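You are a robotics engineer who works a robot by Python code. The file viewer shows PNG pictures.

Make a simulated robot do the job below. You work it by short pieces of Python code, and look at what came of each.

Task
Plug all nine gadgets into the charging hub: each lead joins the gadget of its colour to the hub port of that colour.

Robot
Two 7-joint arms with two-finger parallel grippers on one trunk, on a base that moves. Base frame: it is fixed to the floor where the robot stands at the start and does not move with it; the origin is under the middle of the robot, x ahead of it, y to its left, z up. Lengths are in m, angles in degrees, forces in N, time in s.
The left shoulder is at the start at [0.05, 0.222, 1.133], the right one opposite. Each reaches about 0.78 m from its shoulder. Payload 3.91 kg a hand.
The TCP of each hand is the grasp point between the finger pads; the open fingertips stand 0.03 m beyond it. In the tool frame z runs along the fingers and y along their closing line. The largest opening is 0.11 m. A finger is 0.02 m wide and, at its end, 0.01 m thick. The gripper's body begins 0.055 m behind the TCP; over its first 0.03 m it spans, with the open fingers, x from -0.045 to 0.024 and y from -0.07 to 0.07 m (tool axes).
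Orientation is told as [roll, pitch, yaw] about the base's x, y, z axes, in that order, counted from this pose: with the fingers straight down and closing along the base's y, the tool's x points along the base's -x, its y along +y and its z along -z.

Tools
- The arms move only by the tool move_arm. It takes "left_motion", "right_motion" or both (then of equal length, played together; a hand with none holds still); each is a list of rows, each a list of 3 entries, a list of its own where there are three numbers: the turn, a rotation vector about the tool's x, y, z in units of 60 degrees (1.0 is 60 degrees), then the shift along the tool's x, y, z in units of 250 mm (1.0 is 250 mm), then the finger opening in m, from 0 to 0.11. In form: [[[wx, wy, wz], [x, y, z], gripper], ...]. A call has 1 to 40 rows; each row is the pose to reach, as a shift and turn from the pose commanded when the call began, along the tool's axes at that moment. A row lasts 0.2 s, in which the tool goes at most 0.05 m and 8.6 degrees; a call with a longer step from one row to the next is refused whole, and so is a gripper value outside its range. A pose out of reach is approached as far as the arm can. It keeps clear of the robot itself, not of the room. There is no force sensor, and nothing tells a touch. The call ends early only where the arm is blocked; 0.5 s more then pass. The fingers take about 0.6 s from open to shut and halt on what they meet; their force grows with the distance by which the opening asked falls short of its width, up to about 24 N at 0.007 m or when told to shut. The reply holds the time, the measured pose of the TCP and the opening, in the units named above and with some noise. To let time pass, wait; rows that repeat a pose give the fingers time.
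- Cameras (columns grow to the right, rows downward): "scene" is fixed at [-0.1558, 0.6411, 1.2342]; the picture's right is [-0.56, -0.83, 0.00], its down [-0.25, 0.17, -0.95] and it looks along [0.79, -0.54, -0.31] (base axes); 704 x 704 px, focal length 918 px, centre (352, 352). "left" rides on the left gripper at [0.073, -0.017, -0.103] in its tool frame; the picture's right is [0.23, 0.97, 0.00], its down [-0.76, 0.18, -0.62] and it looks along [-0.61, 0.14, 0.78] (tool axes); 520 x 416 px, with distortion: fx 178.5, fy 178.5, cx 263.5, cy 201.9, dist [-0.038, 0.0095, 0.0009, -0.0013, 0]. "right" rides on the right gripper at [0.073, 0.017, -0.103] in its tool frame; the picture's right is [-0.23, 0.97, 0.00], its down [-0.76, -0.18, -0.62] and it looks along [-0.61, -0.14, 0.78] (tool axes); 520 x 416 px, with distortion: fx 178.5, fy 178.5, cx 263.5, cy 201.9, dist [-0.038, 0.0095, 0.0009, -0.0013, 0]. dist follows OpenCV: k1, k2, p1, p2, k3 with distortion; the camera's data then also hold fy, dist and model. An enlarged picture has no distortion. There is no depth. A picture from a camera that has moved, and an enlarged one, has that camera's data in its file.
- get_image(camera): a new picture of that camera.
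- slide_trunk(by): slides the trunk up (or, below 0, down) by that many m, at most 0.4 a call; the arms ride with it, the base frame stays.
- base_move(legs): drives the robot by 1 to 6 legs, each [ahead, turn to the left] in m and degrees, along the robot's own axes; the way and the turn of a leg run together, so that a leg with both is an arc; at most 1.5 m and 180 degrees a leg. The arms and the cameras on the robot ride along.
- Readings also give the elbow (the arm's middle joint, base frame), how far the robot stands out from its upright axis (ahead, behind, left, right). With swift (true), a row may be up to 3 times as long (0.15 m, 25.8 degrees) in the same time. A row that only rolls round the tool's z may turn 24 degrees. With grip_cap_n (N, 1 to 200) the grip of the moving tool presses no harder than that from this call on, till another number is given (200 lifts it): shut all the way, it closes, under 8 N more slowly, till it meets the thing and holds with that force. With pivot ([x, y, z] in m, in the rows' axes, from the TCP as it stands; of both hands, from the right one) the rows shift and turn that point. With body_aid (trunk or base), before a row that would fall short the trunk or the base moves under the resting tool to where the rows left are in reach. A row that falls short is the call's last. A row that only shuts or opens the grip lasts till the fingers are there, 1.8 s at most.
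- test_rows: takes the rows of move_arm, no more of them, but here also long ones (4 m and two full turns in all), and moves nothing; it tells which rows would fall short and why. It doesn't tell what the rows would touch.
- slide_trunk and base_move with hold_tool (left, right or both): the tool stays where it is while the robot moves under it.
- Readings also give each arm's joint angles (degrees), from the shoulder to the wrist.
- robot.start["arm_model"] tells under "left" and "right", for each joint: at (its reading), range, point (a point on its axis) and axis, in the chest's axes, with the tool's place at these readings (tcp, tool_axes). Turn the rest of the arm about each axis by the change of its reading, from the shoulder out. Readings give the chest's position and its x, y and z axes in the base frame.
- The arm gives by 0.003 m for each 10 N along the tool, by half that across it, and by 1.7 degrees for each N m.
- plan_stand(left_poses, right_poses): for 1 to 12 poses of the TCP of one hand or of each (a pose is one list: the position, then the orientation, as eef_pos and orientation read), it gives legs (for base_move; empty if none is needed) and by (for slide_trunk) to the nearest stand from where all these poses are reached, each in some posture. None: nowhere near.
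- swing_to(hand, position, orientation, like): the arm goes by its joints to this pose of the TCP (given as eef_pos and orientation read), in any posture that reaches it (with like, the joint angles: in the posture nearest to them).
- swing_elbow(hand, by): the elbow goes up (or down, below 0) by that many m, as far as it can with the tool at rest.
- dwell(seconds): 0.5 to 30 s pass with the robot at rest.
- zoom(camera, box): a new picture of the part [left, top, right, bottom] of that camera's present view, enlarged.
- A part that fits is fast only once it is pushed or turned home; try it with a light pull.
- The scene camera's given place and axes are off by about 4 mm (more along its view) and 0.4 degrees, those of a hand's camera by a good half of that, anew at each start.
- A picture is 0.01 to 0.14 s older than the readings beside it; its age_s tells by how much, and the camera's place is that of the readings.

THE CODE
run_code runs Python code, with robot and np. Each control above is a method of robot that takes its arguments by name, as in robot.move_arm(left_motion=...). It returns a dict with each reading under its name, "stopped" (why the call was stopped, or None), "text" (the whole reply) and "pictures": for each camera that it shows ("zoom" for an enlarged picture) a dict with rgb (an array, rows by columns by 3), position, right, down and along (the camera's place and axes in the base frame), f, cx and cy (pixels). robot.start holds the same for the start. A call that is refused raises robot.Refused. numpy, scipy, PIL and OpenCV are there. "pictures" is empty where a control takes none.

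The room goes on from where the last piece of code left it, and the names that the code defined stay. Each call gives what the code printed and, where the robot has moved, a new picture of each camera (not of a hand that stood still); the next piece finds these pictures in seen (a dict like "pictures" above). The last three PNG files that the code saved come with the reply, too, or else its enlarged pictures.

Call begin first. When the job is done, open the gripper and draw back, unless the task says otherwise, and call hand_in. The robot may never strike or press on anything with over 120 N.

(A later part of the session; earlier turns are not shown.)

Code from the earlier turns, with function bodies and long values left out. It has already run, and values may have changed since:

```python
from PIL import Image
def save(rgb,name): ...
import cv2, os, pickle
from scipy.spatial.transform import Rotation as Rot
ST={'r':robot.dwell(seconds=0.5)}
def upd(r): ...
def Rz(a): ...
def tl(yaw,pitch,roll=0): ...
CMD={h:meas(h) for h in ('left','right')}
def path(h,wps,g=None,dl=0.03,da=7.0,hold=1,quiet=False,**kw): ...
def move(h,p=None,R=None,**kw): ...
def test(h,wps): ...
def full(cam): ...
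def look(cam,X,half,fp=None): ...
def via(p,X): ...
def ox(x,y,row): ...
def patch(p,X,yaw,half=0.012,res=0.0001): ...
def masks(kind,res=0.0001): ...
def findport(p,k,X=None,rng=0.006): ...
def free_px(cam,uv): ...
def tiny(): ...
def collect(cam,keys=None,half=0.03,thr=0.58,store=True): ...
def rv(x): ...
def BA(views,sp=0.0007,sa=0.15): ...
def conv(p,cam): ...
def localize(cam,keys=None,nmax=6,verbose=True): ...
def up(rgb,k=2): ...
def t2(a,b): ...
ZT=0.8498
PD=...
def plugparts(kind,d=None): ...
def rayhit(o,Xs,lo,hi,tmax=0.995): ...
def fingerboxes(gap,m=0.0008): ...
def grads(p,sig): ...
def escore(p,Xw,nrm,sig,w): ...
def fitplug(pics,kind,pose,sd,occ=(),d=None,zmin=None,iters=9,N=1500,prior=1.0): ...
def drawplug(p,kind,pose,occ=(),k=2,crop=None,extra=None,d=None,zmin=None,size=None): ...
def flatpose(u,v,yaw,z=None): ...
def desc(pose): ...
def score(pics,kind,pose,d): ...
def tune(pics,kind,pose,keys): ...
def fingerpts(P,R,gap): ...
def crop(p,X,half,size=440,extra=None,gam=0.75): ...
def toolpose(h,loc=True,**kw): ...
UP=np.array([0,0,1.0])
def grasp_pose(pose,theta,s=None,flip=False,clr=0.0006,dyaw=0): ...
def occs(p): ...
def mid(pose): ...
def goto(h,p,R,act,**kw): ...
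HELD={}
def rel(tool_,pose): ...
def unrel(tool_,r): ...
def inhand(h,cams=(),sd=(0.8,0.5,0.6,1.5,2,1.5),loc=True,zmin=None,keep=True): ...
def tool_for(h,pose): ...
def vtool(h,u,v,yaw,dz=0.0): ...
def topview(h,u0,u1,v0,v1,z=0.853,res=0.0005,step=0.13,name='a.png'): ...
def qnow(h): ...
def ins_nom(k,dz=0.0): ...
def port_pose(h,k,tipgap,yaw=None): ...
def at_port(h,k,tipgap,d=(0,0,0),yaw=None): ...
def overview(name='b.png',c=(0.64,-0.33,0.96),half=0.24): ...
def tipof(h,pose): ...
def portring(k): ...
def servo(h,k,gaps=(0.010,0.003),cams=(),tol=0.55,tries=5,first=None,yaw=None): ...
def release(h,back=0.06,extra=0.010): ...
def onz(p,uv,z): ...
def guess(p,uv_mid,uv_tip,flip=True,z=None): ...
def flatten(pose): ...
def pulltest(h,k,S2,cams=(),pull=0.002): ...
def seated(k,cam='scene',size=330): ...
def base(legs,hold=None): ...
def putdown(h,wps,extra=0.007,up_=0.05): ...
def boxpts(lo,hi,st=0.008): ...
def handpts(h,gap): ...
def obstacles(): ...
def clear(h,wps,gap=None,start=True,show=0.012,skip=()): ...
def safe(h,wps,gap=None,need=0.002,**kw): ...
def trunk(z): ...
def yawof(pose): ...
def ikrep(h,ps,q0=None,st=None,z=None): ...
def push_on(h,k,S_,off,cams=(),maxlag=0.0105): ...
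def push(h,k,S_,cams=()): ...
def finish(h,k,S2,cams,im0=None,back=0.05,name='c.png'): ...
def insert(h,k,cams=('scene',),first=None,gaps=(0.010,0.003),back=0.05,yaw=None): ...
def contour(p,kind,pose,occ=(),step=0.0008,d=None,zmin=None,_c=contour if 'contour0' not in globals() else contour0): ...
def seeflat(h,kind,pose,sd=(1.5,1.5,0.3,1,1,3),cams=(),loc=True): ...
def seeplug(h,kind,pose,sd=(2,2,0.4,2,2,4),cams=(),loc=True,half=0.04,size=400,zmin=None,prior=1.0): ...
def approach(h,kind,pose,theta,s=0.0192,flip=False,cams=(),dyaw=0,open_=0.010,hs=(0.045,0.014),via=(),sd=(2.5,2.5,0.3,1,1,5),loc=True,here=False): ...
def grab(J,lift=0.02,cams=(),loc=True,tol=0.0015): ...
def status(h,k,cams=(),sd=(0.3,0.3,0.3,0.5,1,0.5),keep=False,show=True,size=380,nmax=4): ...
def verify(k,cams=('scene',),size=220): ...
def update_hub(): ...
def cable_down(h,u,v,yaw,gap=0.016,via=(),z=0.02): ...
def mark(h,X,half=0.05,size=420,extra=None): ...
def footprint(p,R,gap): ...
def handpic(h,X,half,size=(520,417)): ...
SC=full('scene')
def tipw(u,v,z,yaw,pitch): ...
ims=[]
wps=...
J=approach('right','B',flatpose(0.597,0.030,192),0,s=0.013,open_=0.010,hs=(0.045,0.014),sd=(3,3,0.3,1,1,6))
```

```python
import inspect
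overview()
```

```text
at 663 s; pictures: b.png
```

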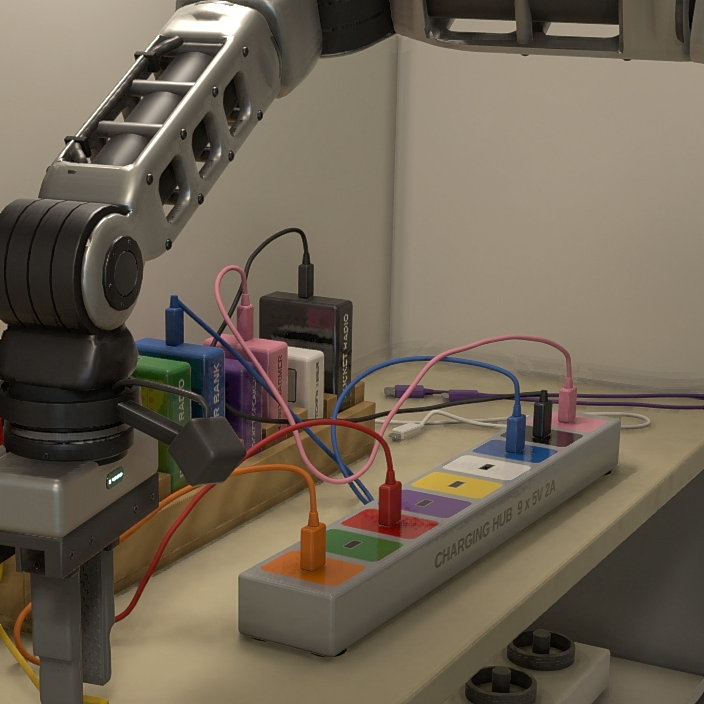

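```python
print(desc(J['pose']),J['p'],CMD['right'][0],HELD)
X=mid(J['pose'])
a=handpic('right',X,0.03,(520,417));b=look('scene',X,0.05)['rgb'];b=cv2.resize(b,(417,417))
save(np.hstack([a,b]),'a.png')
```

```text
mid [0.5969 0.0329 0.8538] yaw -169.7 pitch 0.0 roll 0.0 [0.5969 0.0329 0.8804] [0.5983 0.0319 0.8957] {}
at 663 s; pictures: a.png
```

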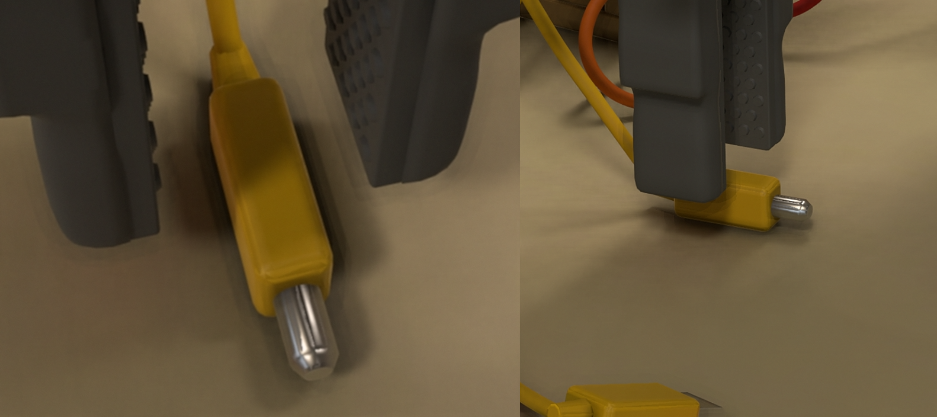

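```python
PD['E']=dict(PD['B'],W=0.0082,H=0.0118)
src=inspect.getsource(plugparts).replace("if kind=='B':","if kind in 'BE':")
exec(src)
ST['fz']=0.004
def flatpose(u,v,yaw,z=None):
    "u,v: middle of the body"
    R=Rz(yaw);return np.array([u,v,ZT+ST['fz'] if z is None else z])+R@np.array([0.013,0,0]),R
ST['fz']=0.0058
J=approach('right','E',flatpose(0.597,0.032,190),0,s=0.013,open_=0.012,here=True,hs=(0.012,))
print(ST['sc'])
```

```text
plug E mid [0.597  0.0319 0.8556] yaw -169.3 pitch -0.5 roll -1.6 [0.5]
plug E mid [0.5972 0.0311 0.8556] yaw -169.0 pitch -0.4 roll -1.0 [0.5]
to go mm [ -1.2   0.1 -13.7]
0.5
at 664 s; pictures: scene, a.png
```

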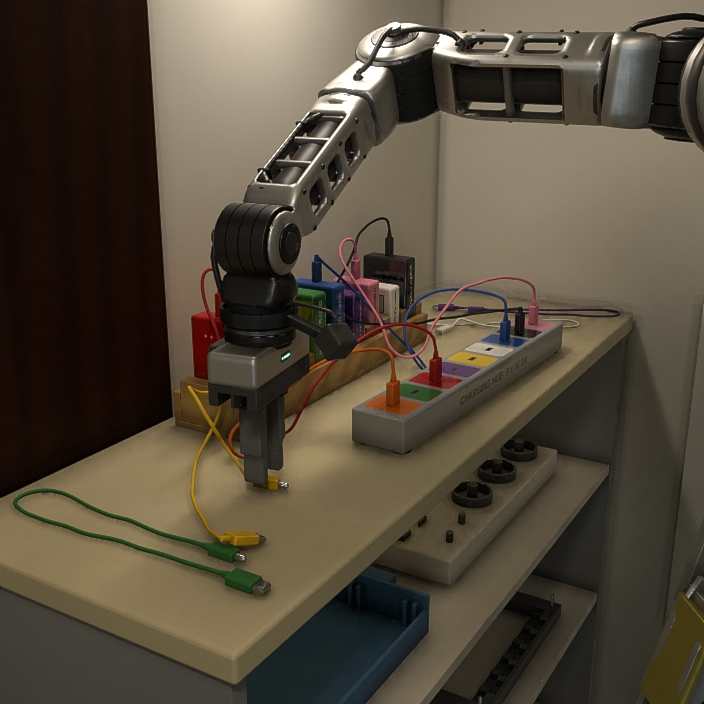

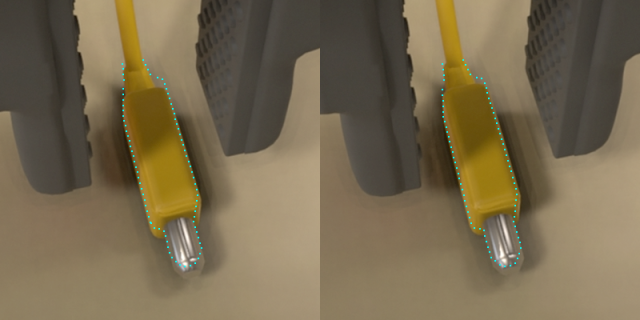

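```python
g=(J['pose'][0]+J['pose'][1][:,0]*0.002,J['pose'][1])
J=approach('right','E',g,0,s=0.013,open_=0.012,here=True,hs=(),cams=('scene',),sd=(1.5,1,0.3,1,1,3))
print(ST['sc'])
```

```text
plug E mid [0.5968 0.031  0.8554] yaw -168.8 pitch 0.4 roll -0.9 [0.5, 0.49]
to go mm [ -1.5  -0.  -13.7]
0.495
at 664 s; pictures: a.png
```

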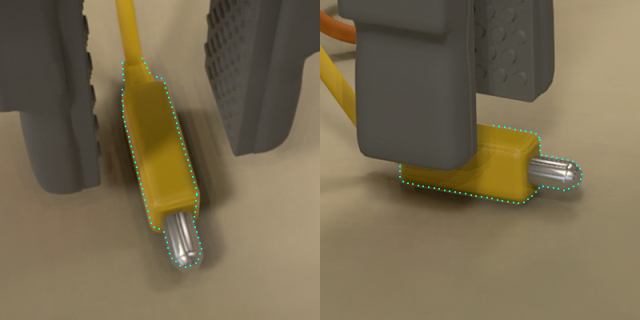

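```python
ok=grab(J,0.02);print(ok)
if ok:
    w=[vtool('right',0.545,0.025,183,0.02),vtool('right',0.545,0.025,183,0.0)]
    if safe('right',w,0.022):
        putdown('right',w,extra=0.010,up_=0.10)
        topview('right',0.47,0.78,-0.06,0.24,name='b.png')
```

```text
plug E mid [0.595  0.0316 0.8557] yaw -168.8 pitch -0.3 roll -0.8 [0.54]
  at grasp: along 1.1 side -0.4 z 1.7
gap 0.0079
plug E mid [0.5977 0.0306 0.8771] yaw -167.5 pitch -0.4 roll -0.4 [0.35]
in hand: front [13.14 -0.   23.03] change [-0.91 -0.4  -0.1 ] axis [ 1.    -0.015 -0.007] turn [-0.3  0.4 -0.9]
finger corner behind front: 3.2 mm
True
clearance min 77.7 mm {}
right at [0.545  0.027  0.8799] err mm [-0.2  2.2 -0.5] deg [ 0.11 -0.09  0.3 ] gap 0.0079 q [94.5, 34.9, -122.1, 103.6, 86.3, -60.4, 104.3]
at 673 s; pictures: scene, right, a.png, b.png
```

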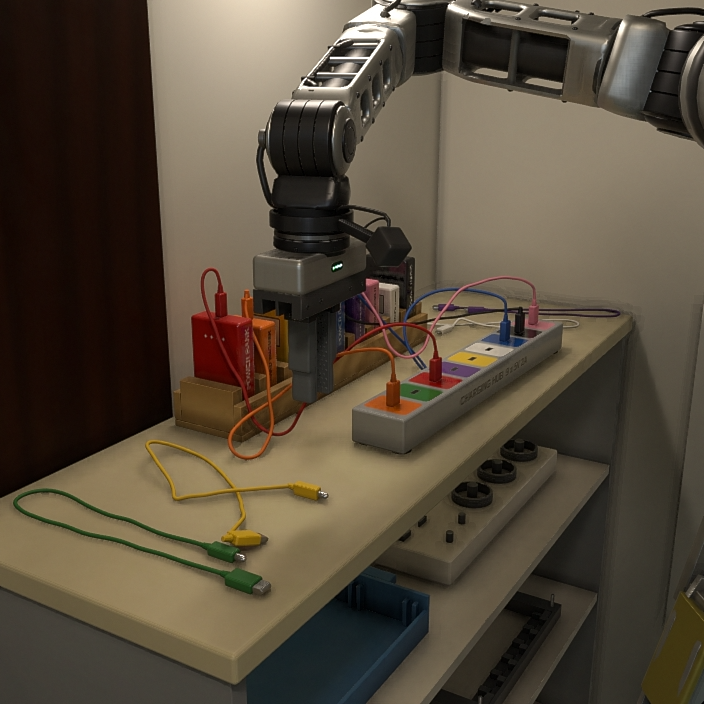

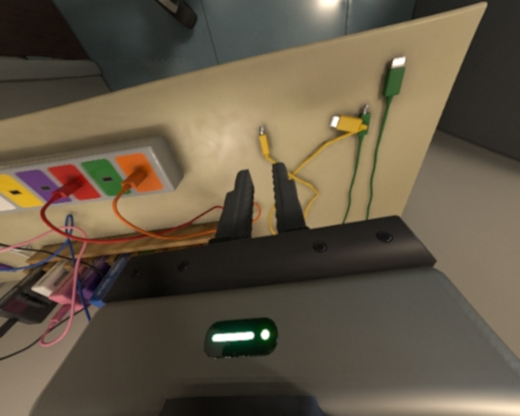

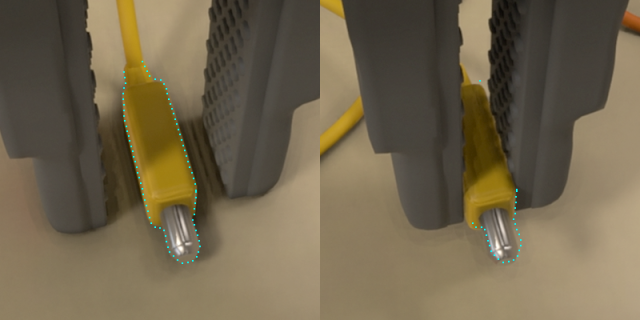

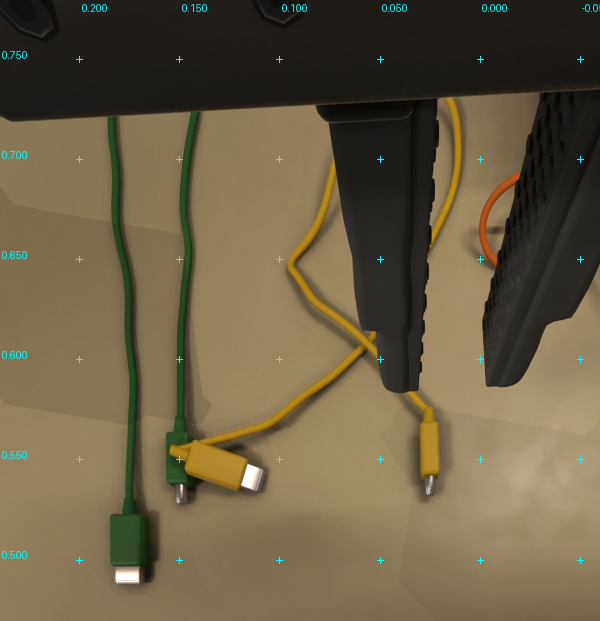

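```python
ST['fz']=0.004
X=np.array([0.548,0.135,0.855])
a=handpic('right',X,0.045,(520,417));b=look('scene',X,0.05)['rgb'];b=cv2.resize(b,(417,417))
save(np.hstack([a,b]),'a.png')
```

```text
at 673 s; pictures: a.png
```

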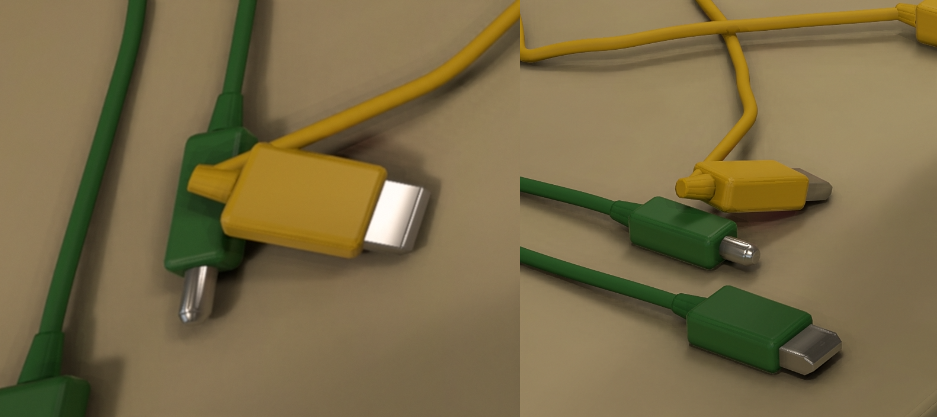

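```python
p=look('right',X,0.045)
g=flatpose(0.547,0.130,255);g=(g[0]+UP*0.001,g[1]@Rot.from_euler('y',10,degrees=True).as_matrix())
pose,act=seeplug('right','A',g,(3,3,2,6,6,5),('scene',))
save(ST['im'],'a.png');YA=pose
w=[(np.array([0.547,0.13,0.95]),tl(75,0)),(np.array([0.547,0.13,0.885]),tl(75,0)),(np.array([0.547,0.14,0.905]),tl(40,0)),(np.array([0.535,0.15,0.905]),tl(0,0)),(np.array([0.535,0.16,0.905]),tl(-40,0)),(np.array([0.545,0.175,0.905]),tl(-75,0))]
print(test('right',w))
print([ (j['range']) for j in robot.start['arm_model']['right']['joints']] if 'joints' in robot.start['arm_model']['right'] else robot.start['arm_model']['right'].keys())
```

```text
plug A mid [0.5462 0.1296 0.8584] yaw -106.4 pitch 18.8 roll -2.5 [0.5, 0.58]
every row is in reach
dict_keys(['at', 'range', 'point', 'axis', 'slides', 'tcp', 'tool_axes'])
at 673 s; pictures: scene, a.png
```

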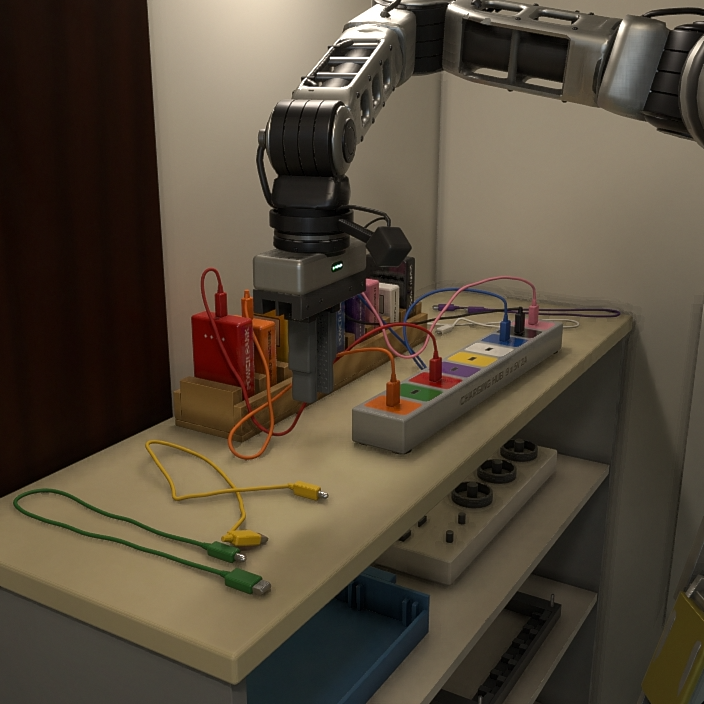

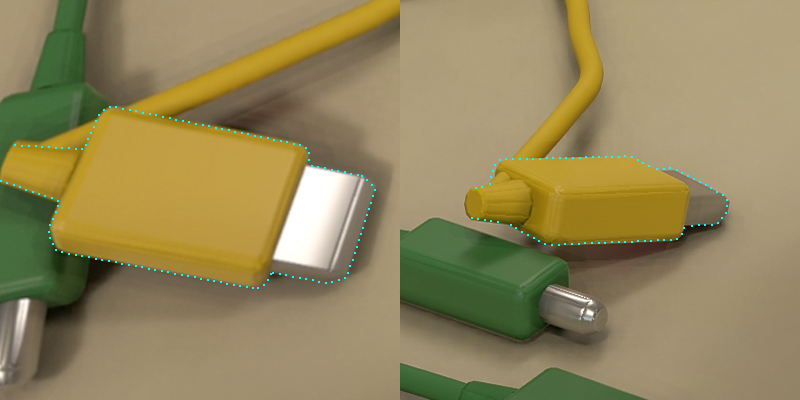

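```python
def perp_grasp(pose,s=0.011,depth=0.003,pitch=None):
    a=pose[1][:,0];yw=np.degrees(np.arctan2(a[1],a[0]));pt=np.degrees(np.arcsin(a[2])) if pitch is None else pitch
    R=tl(yw-180,pt);tipc=pose[0]-a*s+R[:,2]*depth
    lo=min((tipc+R[:,0]*sx*0.01)[2] for sx in(-1,1))
    if lo<ZT+0.0008: tipc=tipc+UP*(ZT+0.0008-lo)
    return tipc-0.03*R[:,2],R
p,R=perp_grasp(YA,pitch=-15);print(p,R[:,2],R[:,0],YA[1][:,0])
w=[(np.array([0.547,0.09,0.95]),tl(40,0)),(p+UP*0.04,R),(p+UP*0.015,R)]
if safe('right',w+[(p,R)],0.024):
    path('right',w,g=0.024,hold=2)
    YA,act=seeplug('right','A',YA,(1.5,1.5,1,3,3,3),('scene',));im0=ST['im']
    p,R=perp_grasp(YA,pitch=-15);goto('right',p,R,act,dl=0.005,hold=2)
    YA,act=seeplug('right','A',YA,(1.5,1.5,1.5,4,5,3),('scene',))
    save(cv2.resize(np.vstack([im0,ST['im']]),None,fx=0.8,fy=0.8,interpolation=cv2.INTER_AREA),'a.png');tiny()
```

```text
[0.5437 0.1211 0.8838] [ 0.0731  0.2483 -0.9659] [-0.2728 -0.9266 -0.2588] [-0.2674 -0.9082 -0.3219]
clearance min 80.9 mm {}
right at [0.5444 0.1214 0.8997] err mm [0.7 0.2 0.9] deg [-0.08 -0.28  0.23] gap 0.0238 q [93.2, 27.0, -117.6, 97.2, 78.5, -51.9, 40.7]
plug A mid [0.5456 0.1298 0.8587] yaw -106.2 pitch 18.6 roll -2.0 [0.6, 0.52]
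right at [0.5436 0.1222 0.8854] err mm [1.9 0.3 2.5] deg [-0.1  -0.07 -0.12] gap 0.0242 q [91.1, 26.1, -117.8, 95.7, 77.3, -50.8, 41.2]
plug A mid [0.5431 0.1281 0.8575] yaw -107.9 pitch 14.2 roll 1.0 [0.63, 0.6]
at 677 s; pictures: scene, right, a.png, t.png
```

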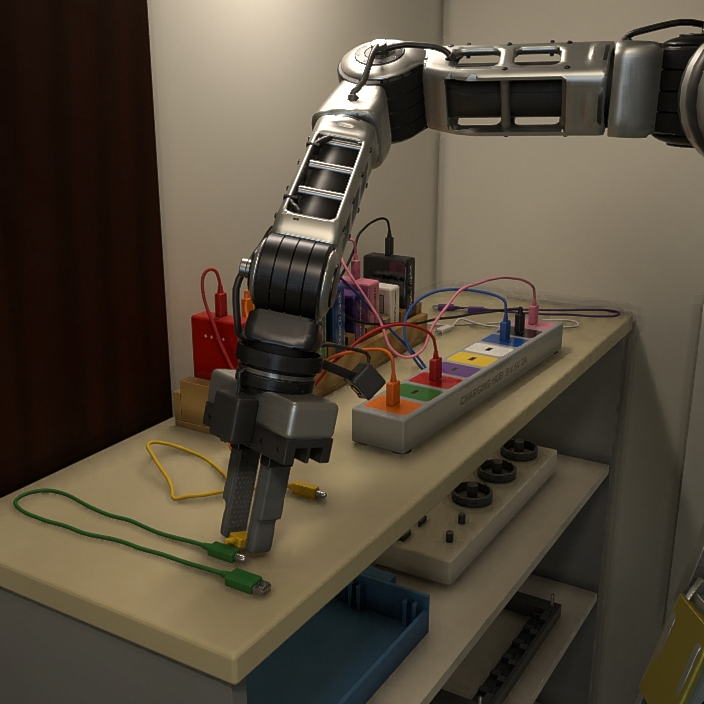

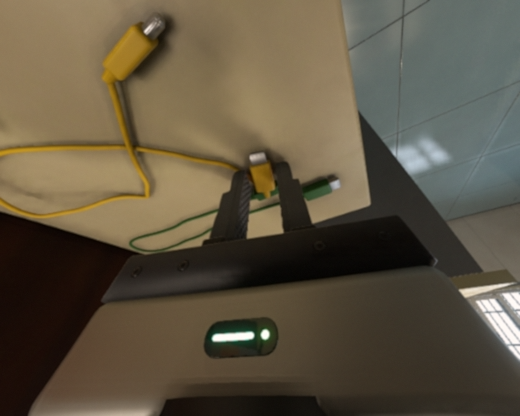

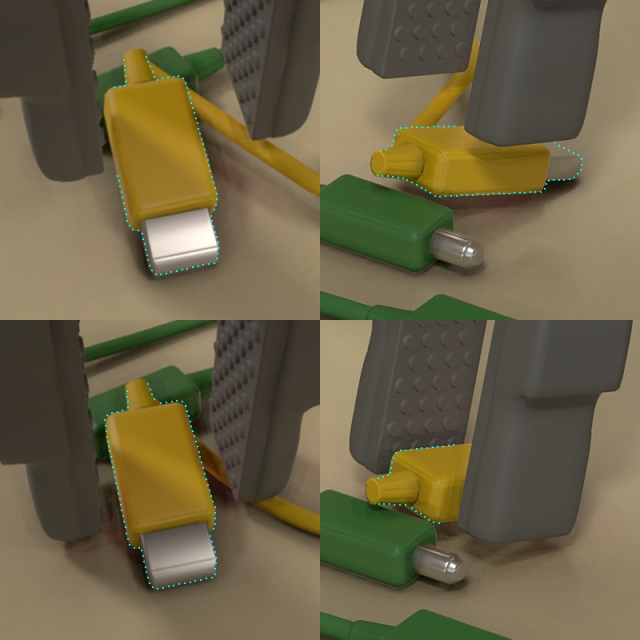

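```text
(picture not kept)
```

```python
h='right'
move(h,g=0.0,hold=4,quiet=True)
r=rel(act,YA);r[0][1]=0.0004
a=r[1][:,0].copy();a[1]=0;a/=np.linalg.norm(a);y=np.array([0,np.sign(r[1][1,1]),0.]);HELD[h]=dict(kind='A',rel=(r[0],np.array([a,y,np.cross(a,y)]).T))
move(h,CMD[h][0]+UP*0.02,dl=0.006,hold=1);pose,act=inhand(h,('scene',),sd=(1.5,0.5,1.5,3,4,3))
os.remove('t.png') if os.path.exists('t.png') else None
```

```text
right at [0.5425 0.1233 0.9001] err mm [ 0.7  1.5 -2.8] deg [-0.13 -0.16 -0.04] gap 0.0154 q [92.4, 26.6, -117.1, 96.7, 78.3, -52.0, 41.0]
plug A mid [0.5438 0.1298 0.875 ] yaw -104.4 pitch 14.9 roll 1.6 [0.51, 0.6]
in hand: front [13.15 -0.04 25.07] change [-2.19 -0.44 -0.86] axis [ 0.999 -0.034  0.   ] turn [ 1.2 -0.8 -2. ]
at 680 s; pictures: scene, right, a.png
```

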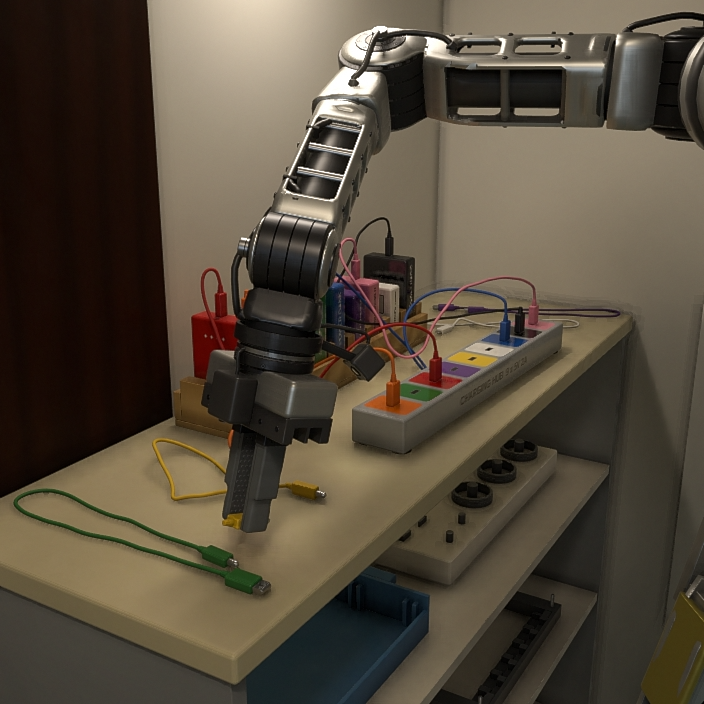

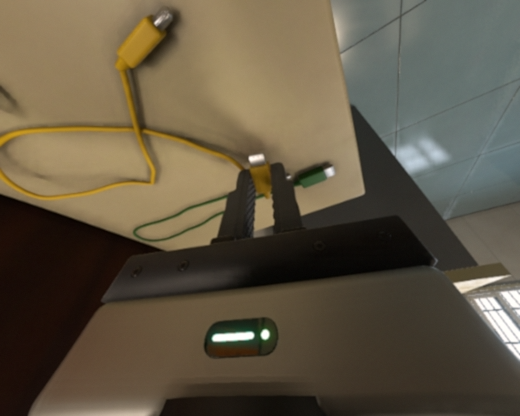

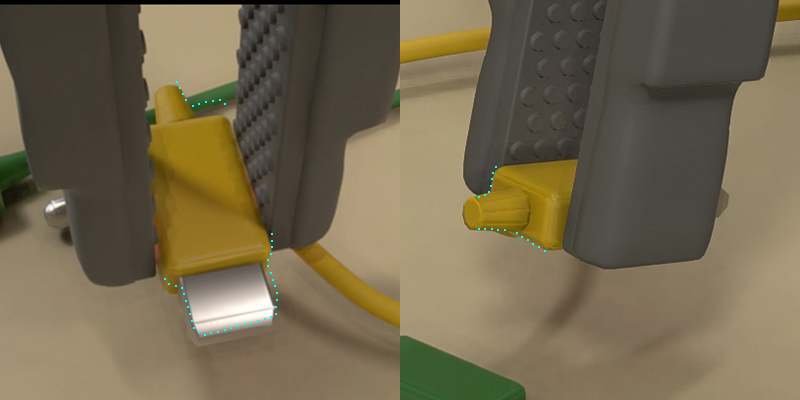

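```python
def by_tail(h,u,v,z,yaw,pitch=0):
    Rp=Rz(yaw)@Rot.from_euler('y',pitch,degrees=True).as_matrix();P=np.array([u,v,z])+Rp[:,0]*0.034
    r=HELD[h]['rel']
    # keep the tool level: ignore the small roll and side turn of the plug in the grip
    R=tl(yaw-180,-pitch);return P-R@r[0],R
w=[by_tail(h,0.549,0.150,0.880,225,8),by_tail(h,0.547,0.152,0.878,180,0),by_tail(h,0.545,0.155,0.876,140,0),by_tail(h,0.545,0.157,0.876,105,0)]
if safe(h,w,0.016):
    path(h,w,dl=0.015,da=6,hold=2)
    b=look('scene',[0.58,0.11,0.86],0.12)['rgb'];save(b,'a.png')
```

```text
clearance min 100.0 mm {}
right at [0.5394 0.1782 0.9016] err mm [-0.2  1.1  0.5] deg [ 0.05 -0.19  0.1 ] gap 0.0157 q [88.3, 8.8, -112.2, 68.3, 96.8, -68.6, 172.4]
at 685 s; pictures: scene, right, a.png
```

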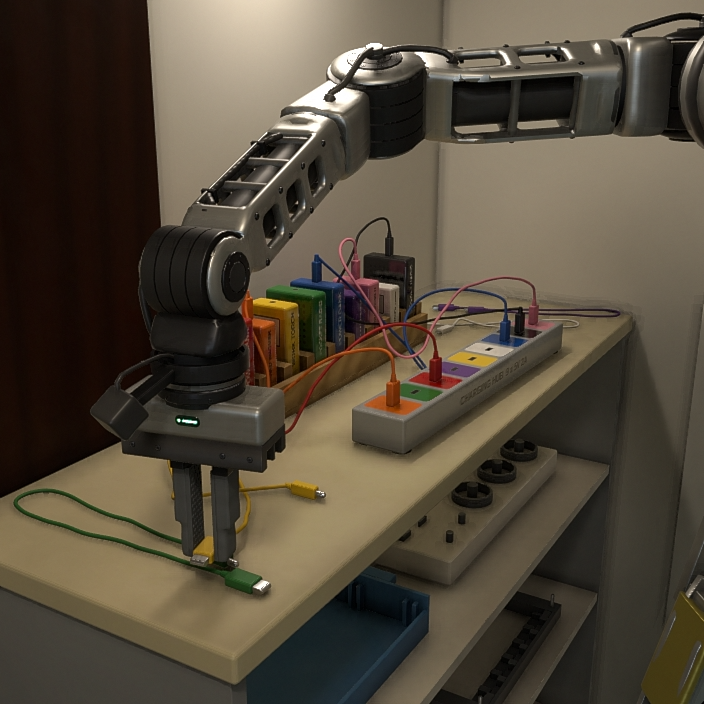

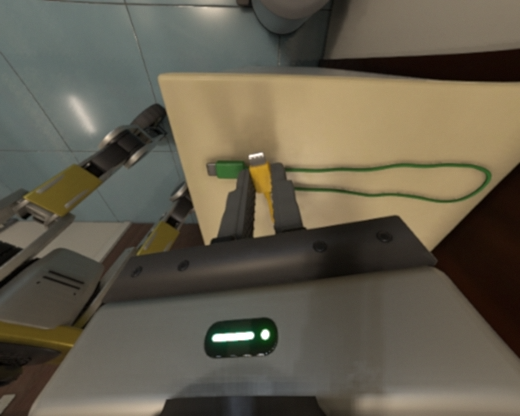

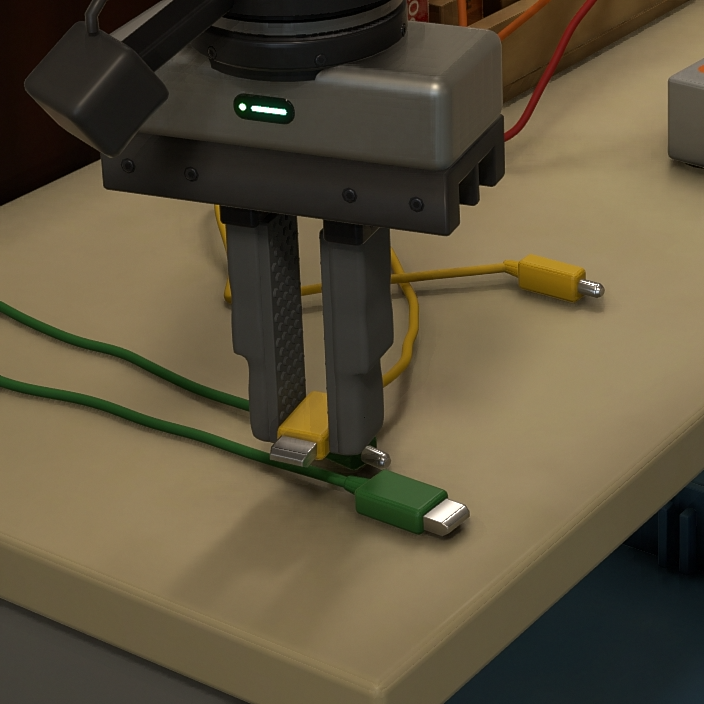

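```python
w=[by_tail(h,0.530,0.140,0.876,125,0),by_tail(h,0.518,0.112,0.872,150,0),by_tail(h,0.522,0.092,0.866,172,0)]
r=HELD[h]['rel'];pe,Re=by_tail(h,0.526,0.090,ZT+0.0045,175,0);print(pe,pe[2]-0.03-ZT)
pe[2]=max(pe[2],ZT+0.0308)
w.append((pe,Re))
if safe(h,w,0.024):
    putdown(h,w,extra=0.010,up_=0.09)
    topview('right',0.46,0.78,-0.06,0.24,name='b.png')
    b=look('scene',[0.58,0.09,0.86],0.12)['rgb'];save(b,'a.png')
```

```text
[0.5052 0.0919 0.8794] -0.0004285301987156931
clearance min 85.8 mm {}
right at [0.5036 0.0918 0.8803] err mm [-1.7 -0.  -0.3] deg [0.11 0.09 0.2 ] gap 0.0156 q [89.9, 22.1, -116.8, 95.3, 87.3, -63.2, 117.5]
at 691 s; pictures: scene, right, b.png, a.png
```

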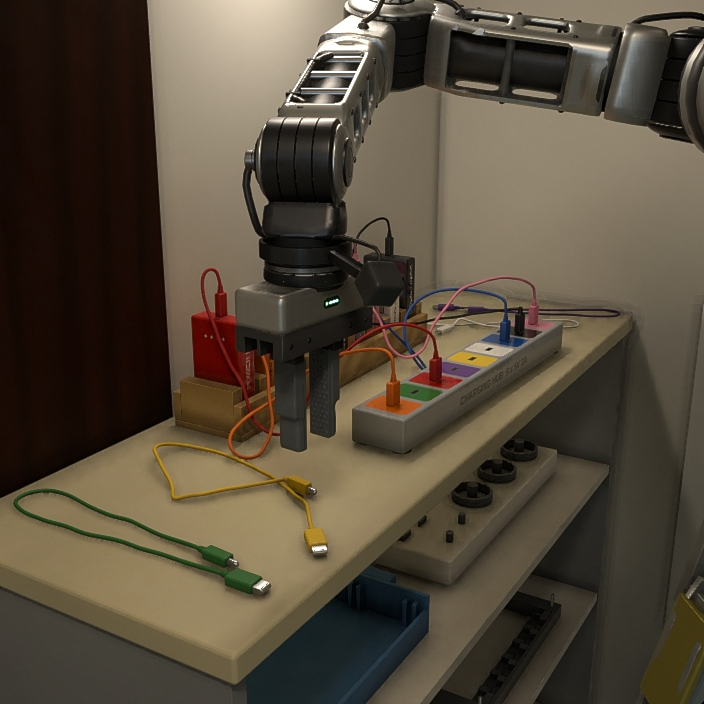

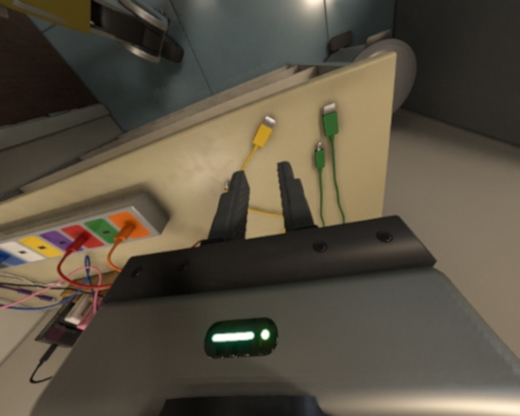

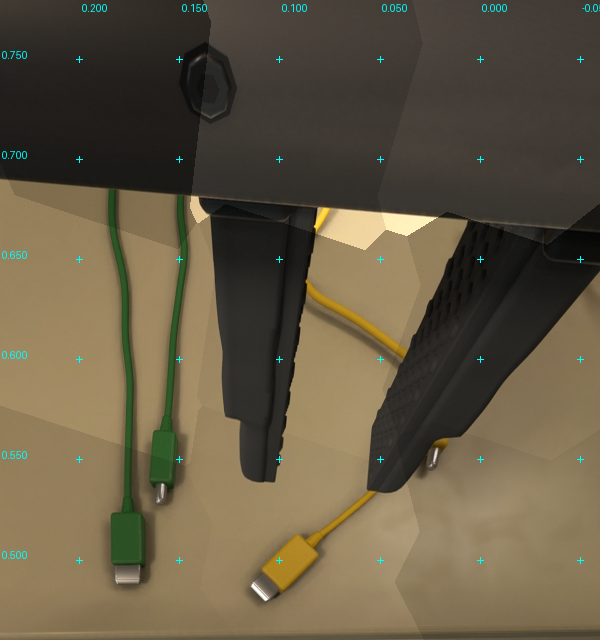

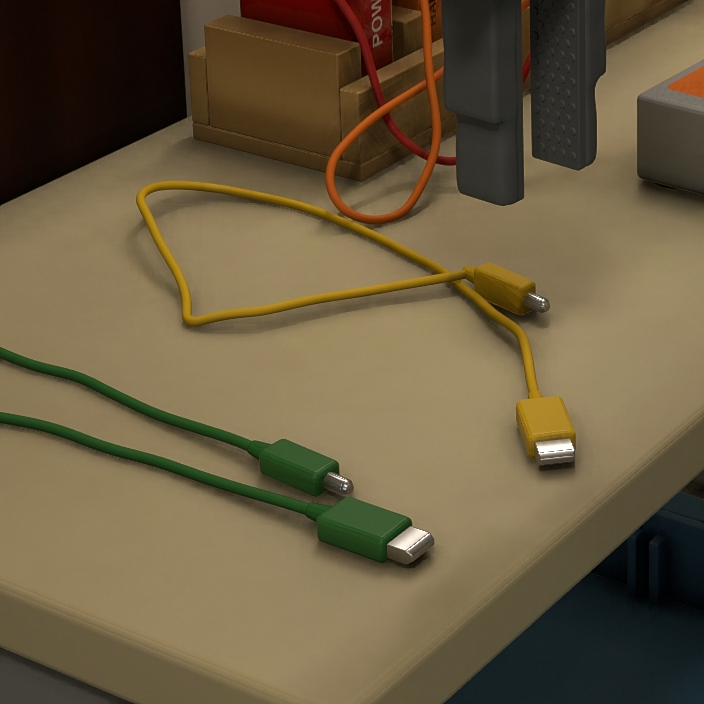

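```python
move(h,[0.59,0.03,0.93],tl(0,0),g=0.022,hold=2)
X=np.array([0.565,0.027,0.857])
a=handpic('right',X,0.035,(520,417));b=look('scene',X,0.04)['rgb'];b=cv2.resize(b,(417,417))
best=None
for roll in (0,30,60,-30,-60,90):
    g=flatpose(0.565,0.027,172);g=(g[0]+UP*0.001,g[1]@Rot.from_euler('yx',[8,0],degrees=True).as_matrix()@Rot.from_euler('x',roll,degrees=True).as_matrix())
    pose,act=seeplug(h,'B',g,(3,3,1.5,12,6,8),('scene',))
    if best is None or ST['sc']>best[0]: best=(ST['sc'],pose,ST['im'])
save(np.vstack([cv2.resize(np.hstack([a,b]),(800,356)),best[2]]),'a.png');YS=best[1];print(desc(YS),best[0])
```

```text
right at [0.5905 0.0345 0.9297] err mm [ 0.5  4.5 -0.3] deg [ 0.2  0.3 -0. ] gap 0.0219 q [98.2, 37.7, -117.2, 97.8, 94.1, -67.1, 96.5]
plug B mid [0.5682 0.0206 0.8558] yaw 166.4 pitch -1.1 roll 11.3 [0.31, 0.5]
plug B mid [0.5681 0.0209 0.8558] yaw 167.3 pitch -1.3 roll 21.8 [0.32, 0.49]
plug B mid [0.5666 0.0213 0.8562] yaw 163.5 pitch -3.2 roll 68.6 [0.33, 0.49]
plug B mid [0.5687 0.0205 0.8534] yaw 167.5 pitch -2.1 roll -33.8 [0.32, 0.37]
plug B mid [0.5616 0.0295 0.8608] yaw 160.3 pitch -5.8 roll -88.4 [0.22, 0.47]
plug B mid [0.5706 0.0278 0.8557] yaw 167.0 pitch -0.2 roll 95.5 [0.22, 0.36]
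mid [0.5666 0.0213 0.8562] yaw 163.5 pitch -3.2 roll 68.6 0.41000000000000003
at 693 s; pictures: scene, right, a.png
```

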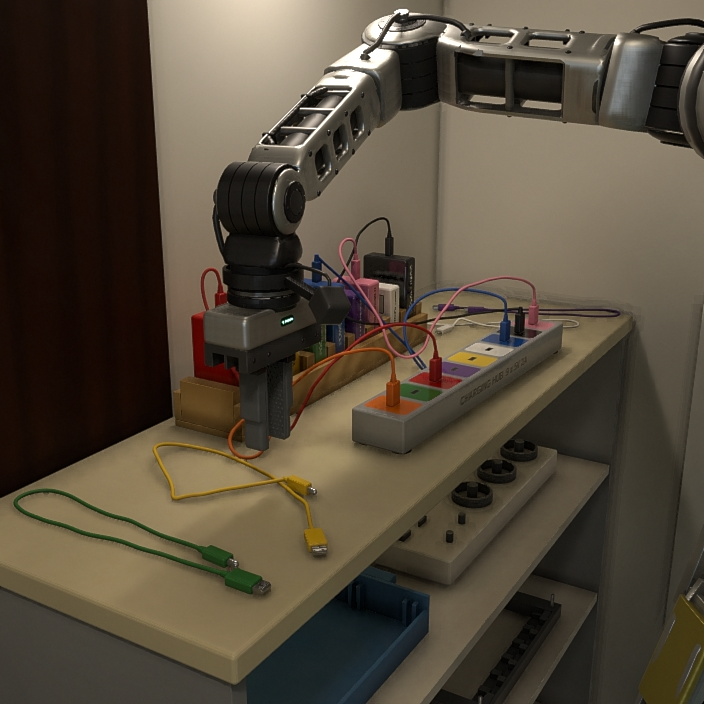

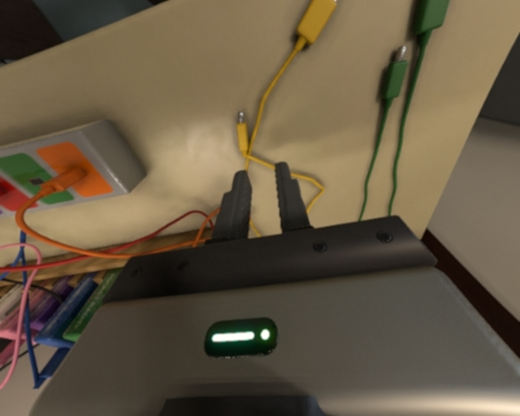

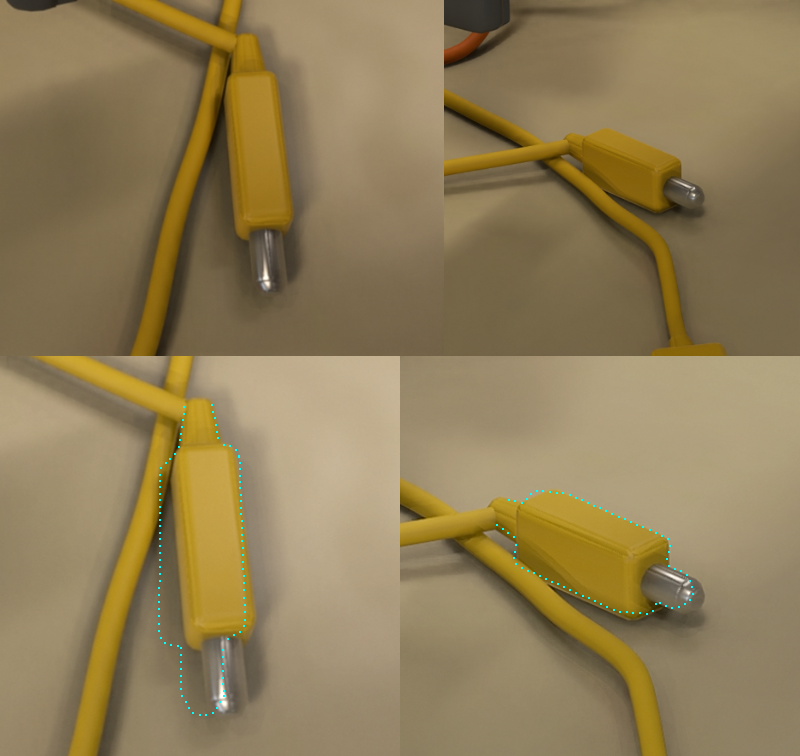

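```python
ST['fz']=0.0058
YS,act=seeplug(h,'E',flatpose(0.566,0.020,170),(2,2,0.5,3,2,4),('scene',));save(ST['im'],'a.png')
for dy in (0,8,14):
    p,R=grasp_pose(flatten(YS),45,0.0192,clr=0.0042,dyaw=dy)
    w=[(np.array([0.55,0.04,0.97]),tl(0,20)),(p+UP*0.045,R),(p,R)]
    print(dy,safe(h,w,0.02))
```

```text
plug E mid [0.5676 0.0193 0.8547] yaw 168.4 pitch -0.5 roll -3.2 [0.42, 0.51]
clearance min -0.6 mm {('wrist', 'red'): (7.0, 0.96), ('wrist', 'plug g_red'): (-0.6, 0.92)}
0 False
clearance min 15.3 mm {}
8 True
clearance min 24.2 mm {}
14 True
at 693 s; pictures: scene, a.png
```

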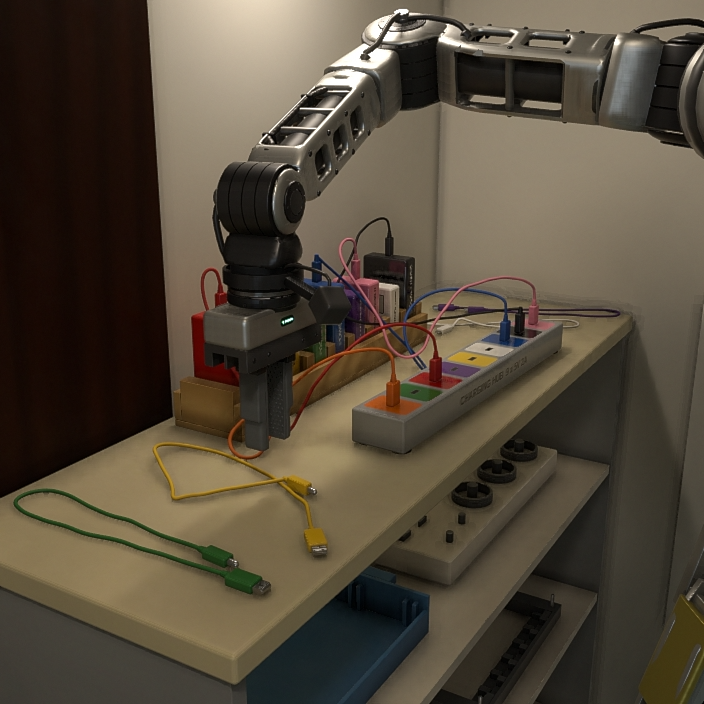

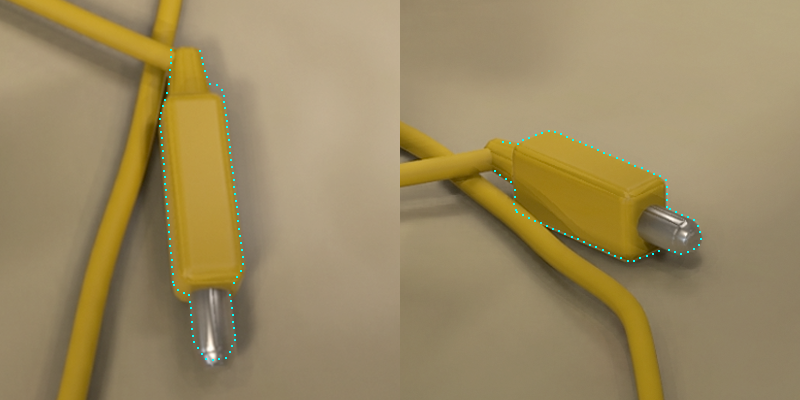

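```python
src=inspect.getsource(grasp_pose).replace("clr=0.0006,dyaw=0):","clr=None,dyaw=0):\n    clr=ST['clr'] if clr is None else clr")
exec(src);ST['clr']=0.0040
J=approach(h,'E',flatten(YS),45,dyaw=13,open_=0.012,via=[(np.array([0.55,0.04,0.97]),tl(0,20))],cams=('scene',))
print(ST['sc'])
```

```text
right at [0.5879 0.0194 0.9242] err mm [ 0.1  1.  -2.9] deg [0.14 0.1  0.1 ] gap 0.0203 q [80.8, 34.9, -103.6, 62.6, 132.2, -91.6, 58.8]
plug E mid [0.567  0.0204 0.8553] yaw 168.5 pitch -0.2 roll -0.2 [0.49, 0.52]
plug E mid [0.5672 0.0201 0.8552] yaw 168.0 pitch -0.8 roll -0.4 [0.46, 0.48]
to go mm [ -1.6   1.  -13.9]
0.47
at 696 s; pictures: scene, right, a.png
```

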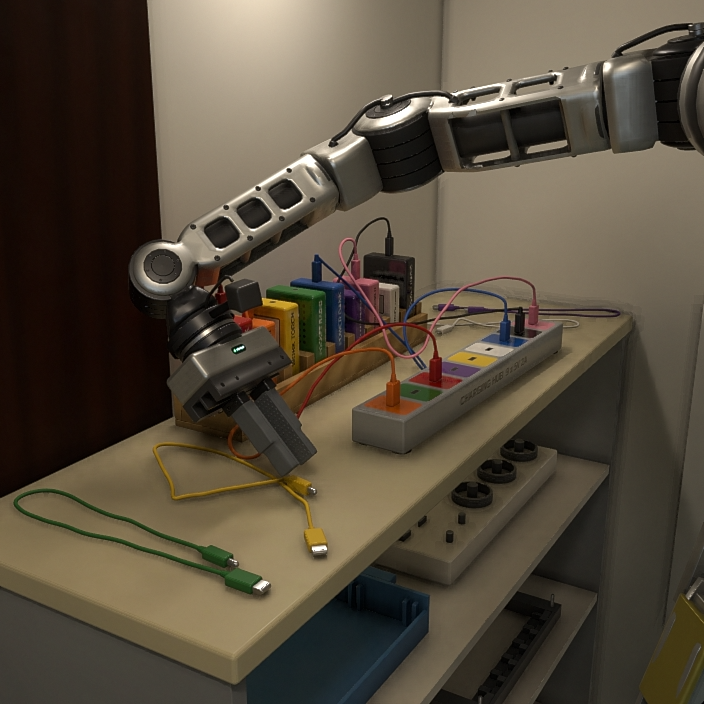

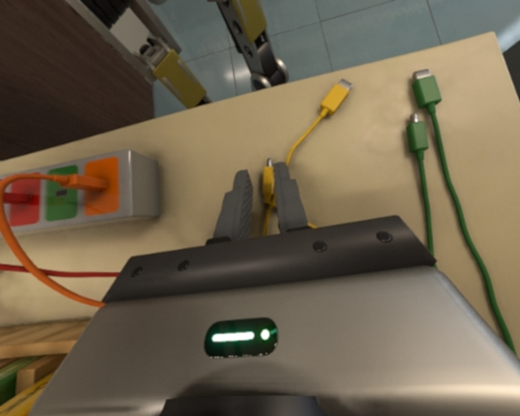

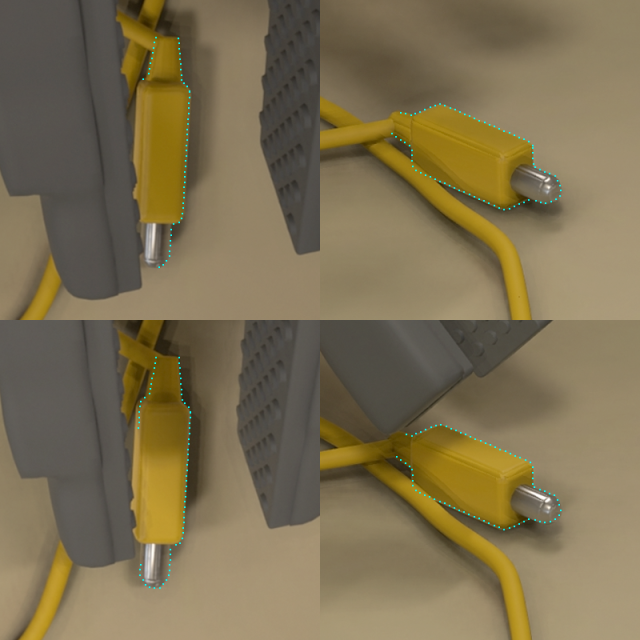

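```python
ok=grab(J,0.03,cams=('scene',));print(ok)
ST['fz']=0.004;ST['clr']=0.0006
```

```text
plug E mid [0.567  0.0201 0.8557] yaw 168.5 pitch -0.0 roll -1.4 [0.5]
  at grasp: along -0.3 side 0.2 z -1.7
plug E mid [0.5673 0.0214 0.8557] yaw 168.5 pitch -0.0 roll -1.4 [0.5]
  at grasp: along 0.4 side -0.4 z -0.1
gap 0.0082
plug E mid [0.5659 0.0185 0.8863] yaw -178.1 pitch -1.6 roll 0.1 [0.53, 0.48]
in hand: front [ 6.87 -0.   42.68] change [ 2.32 -0.4   0.44] axis [ 0.73  -0.011  0.683] turn [ 0.5  2.  -0.3]
finger corner behind front: 6.4 mm
True
at 700 s; pictures: scene, right, a.png
```

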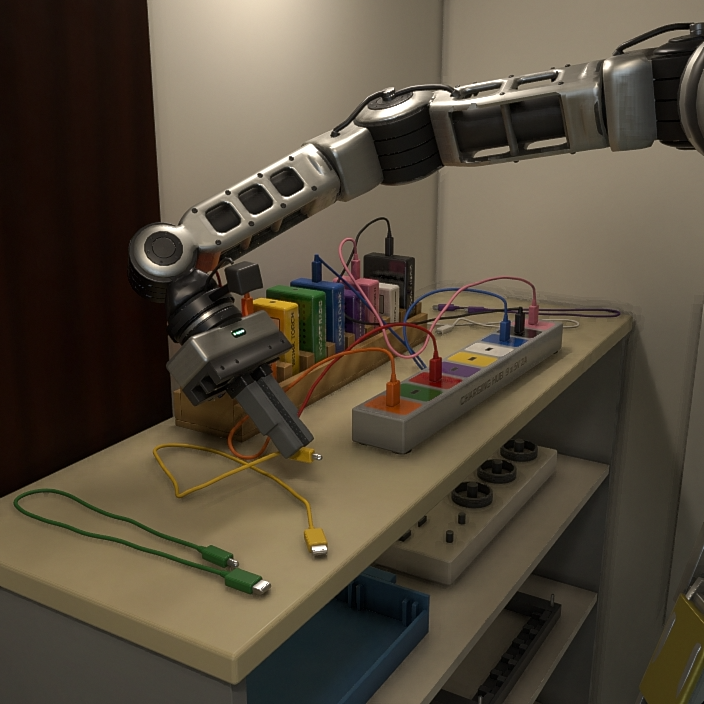

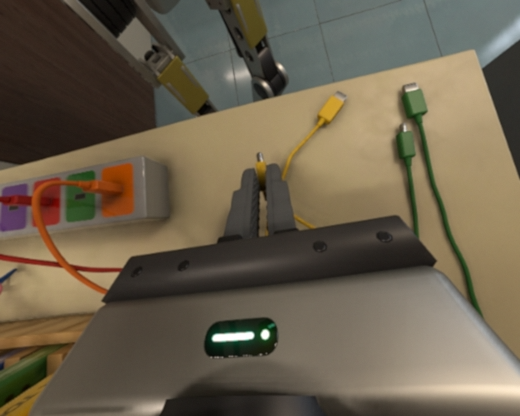

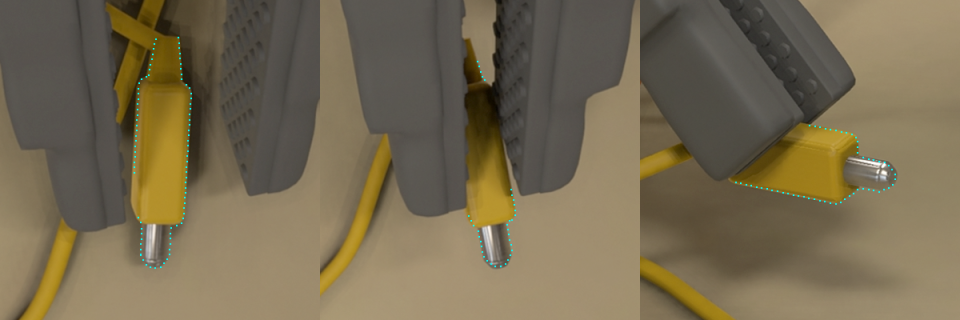

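```python
k='g_yellow'
pp,Rp=at_port(h,k,0.03);print(pp,Rp[:,2])
w=[(np.array([0.57,0.02,0.98]),tl(0,30)),(np.array([0.57,-0.01,1.04]),tl(0,-5))]
if safe(h,w):
    path(h,w,dl=0.025,hold=1)
    w2=[(np.array([0.58,-0.08,1.07]),tl(0,-30)),at_port(h,k,0.035,(-0.06,0.01,0)),at_port(h,k,0.03),at_port(h,k,-0.012)]
    print(test(h,w2))
```

```text
[ 0.7024 -0.1622  1.041 ] [ 0.7297  0.0201 -0.6834]
clearance min 27.9 mm {}
right at [ 0.5728 -0.008   1.0405] err mm [2.8 2.  0.5] deg [ 0.2  -0.1  -0.08] gap 0.0082 q [113.7, 47.4, -112.6, 114.3, 97.5, -80.4, 102.5]
every row is in reach
at 703 s; pictures: scene, right
```

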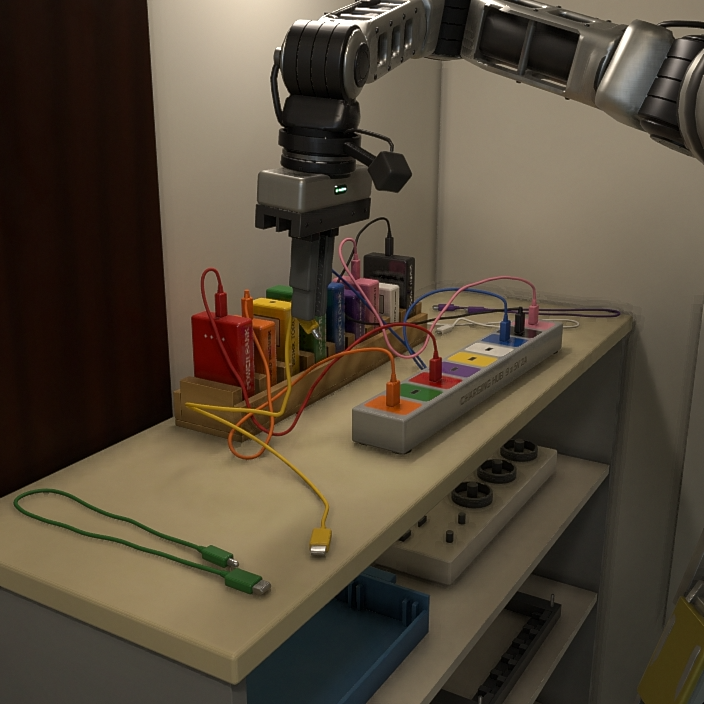

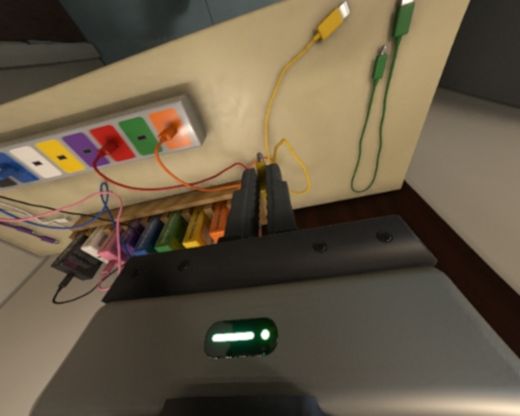

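```python
if safe(h,w2[:3]):
    path(h,w2[:2],dl=0.025,hold=1)
    im=look('scene',[0.64,-0.06,0.95],0.17)['rgb'];save(im,'b.png')
```

```text
clearance min 35.7 mm {}
right at [ 0.645  -0.151   1.0429] err mm [ 2.5  1.3 -3.1] deg [ 0.01 -0.32  0.05] gap 0.0082 q [118.5, 79.2, -127.1, 143.0, 39.5, -90.5, 104.4]
at 705 s; pictures: scene, right, b.png
```

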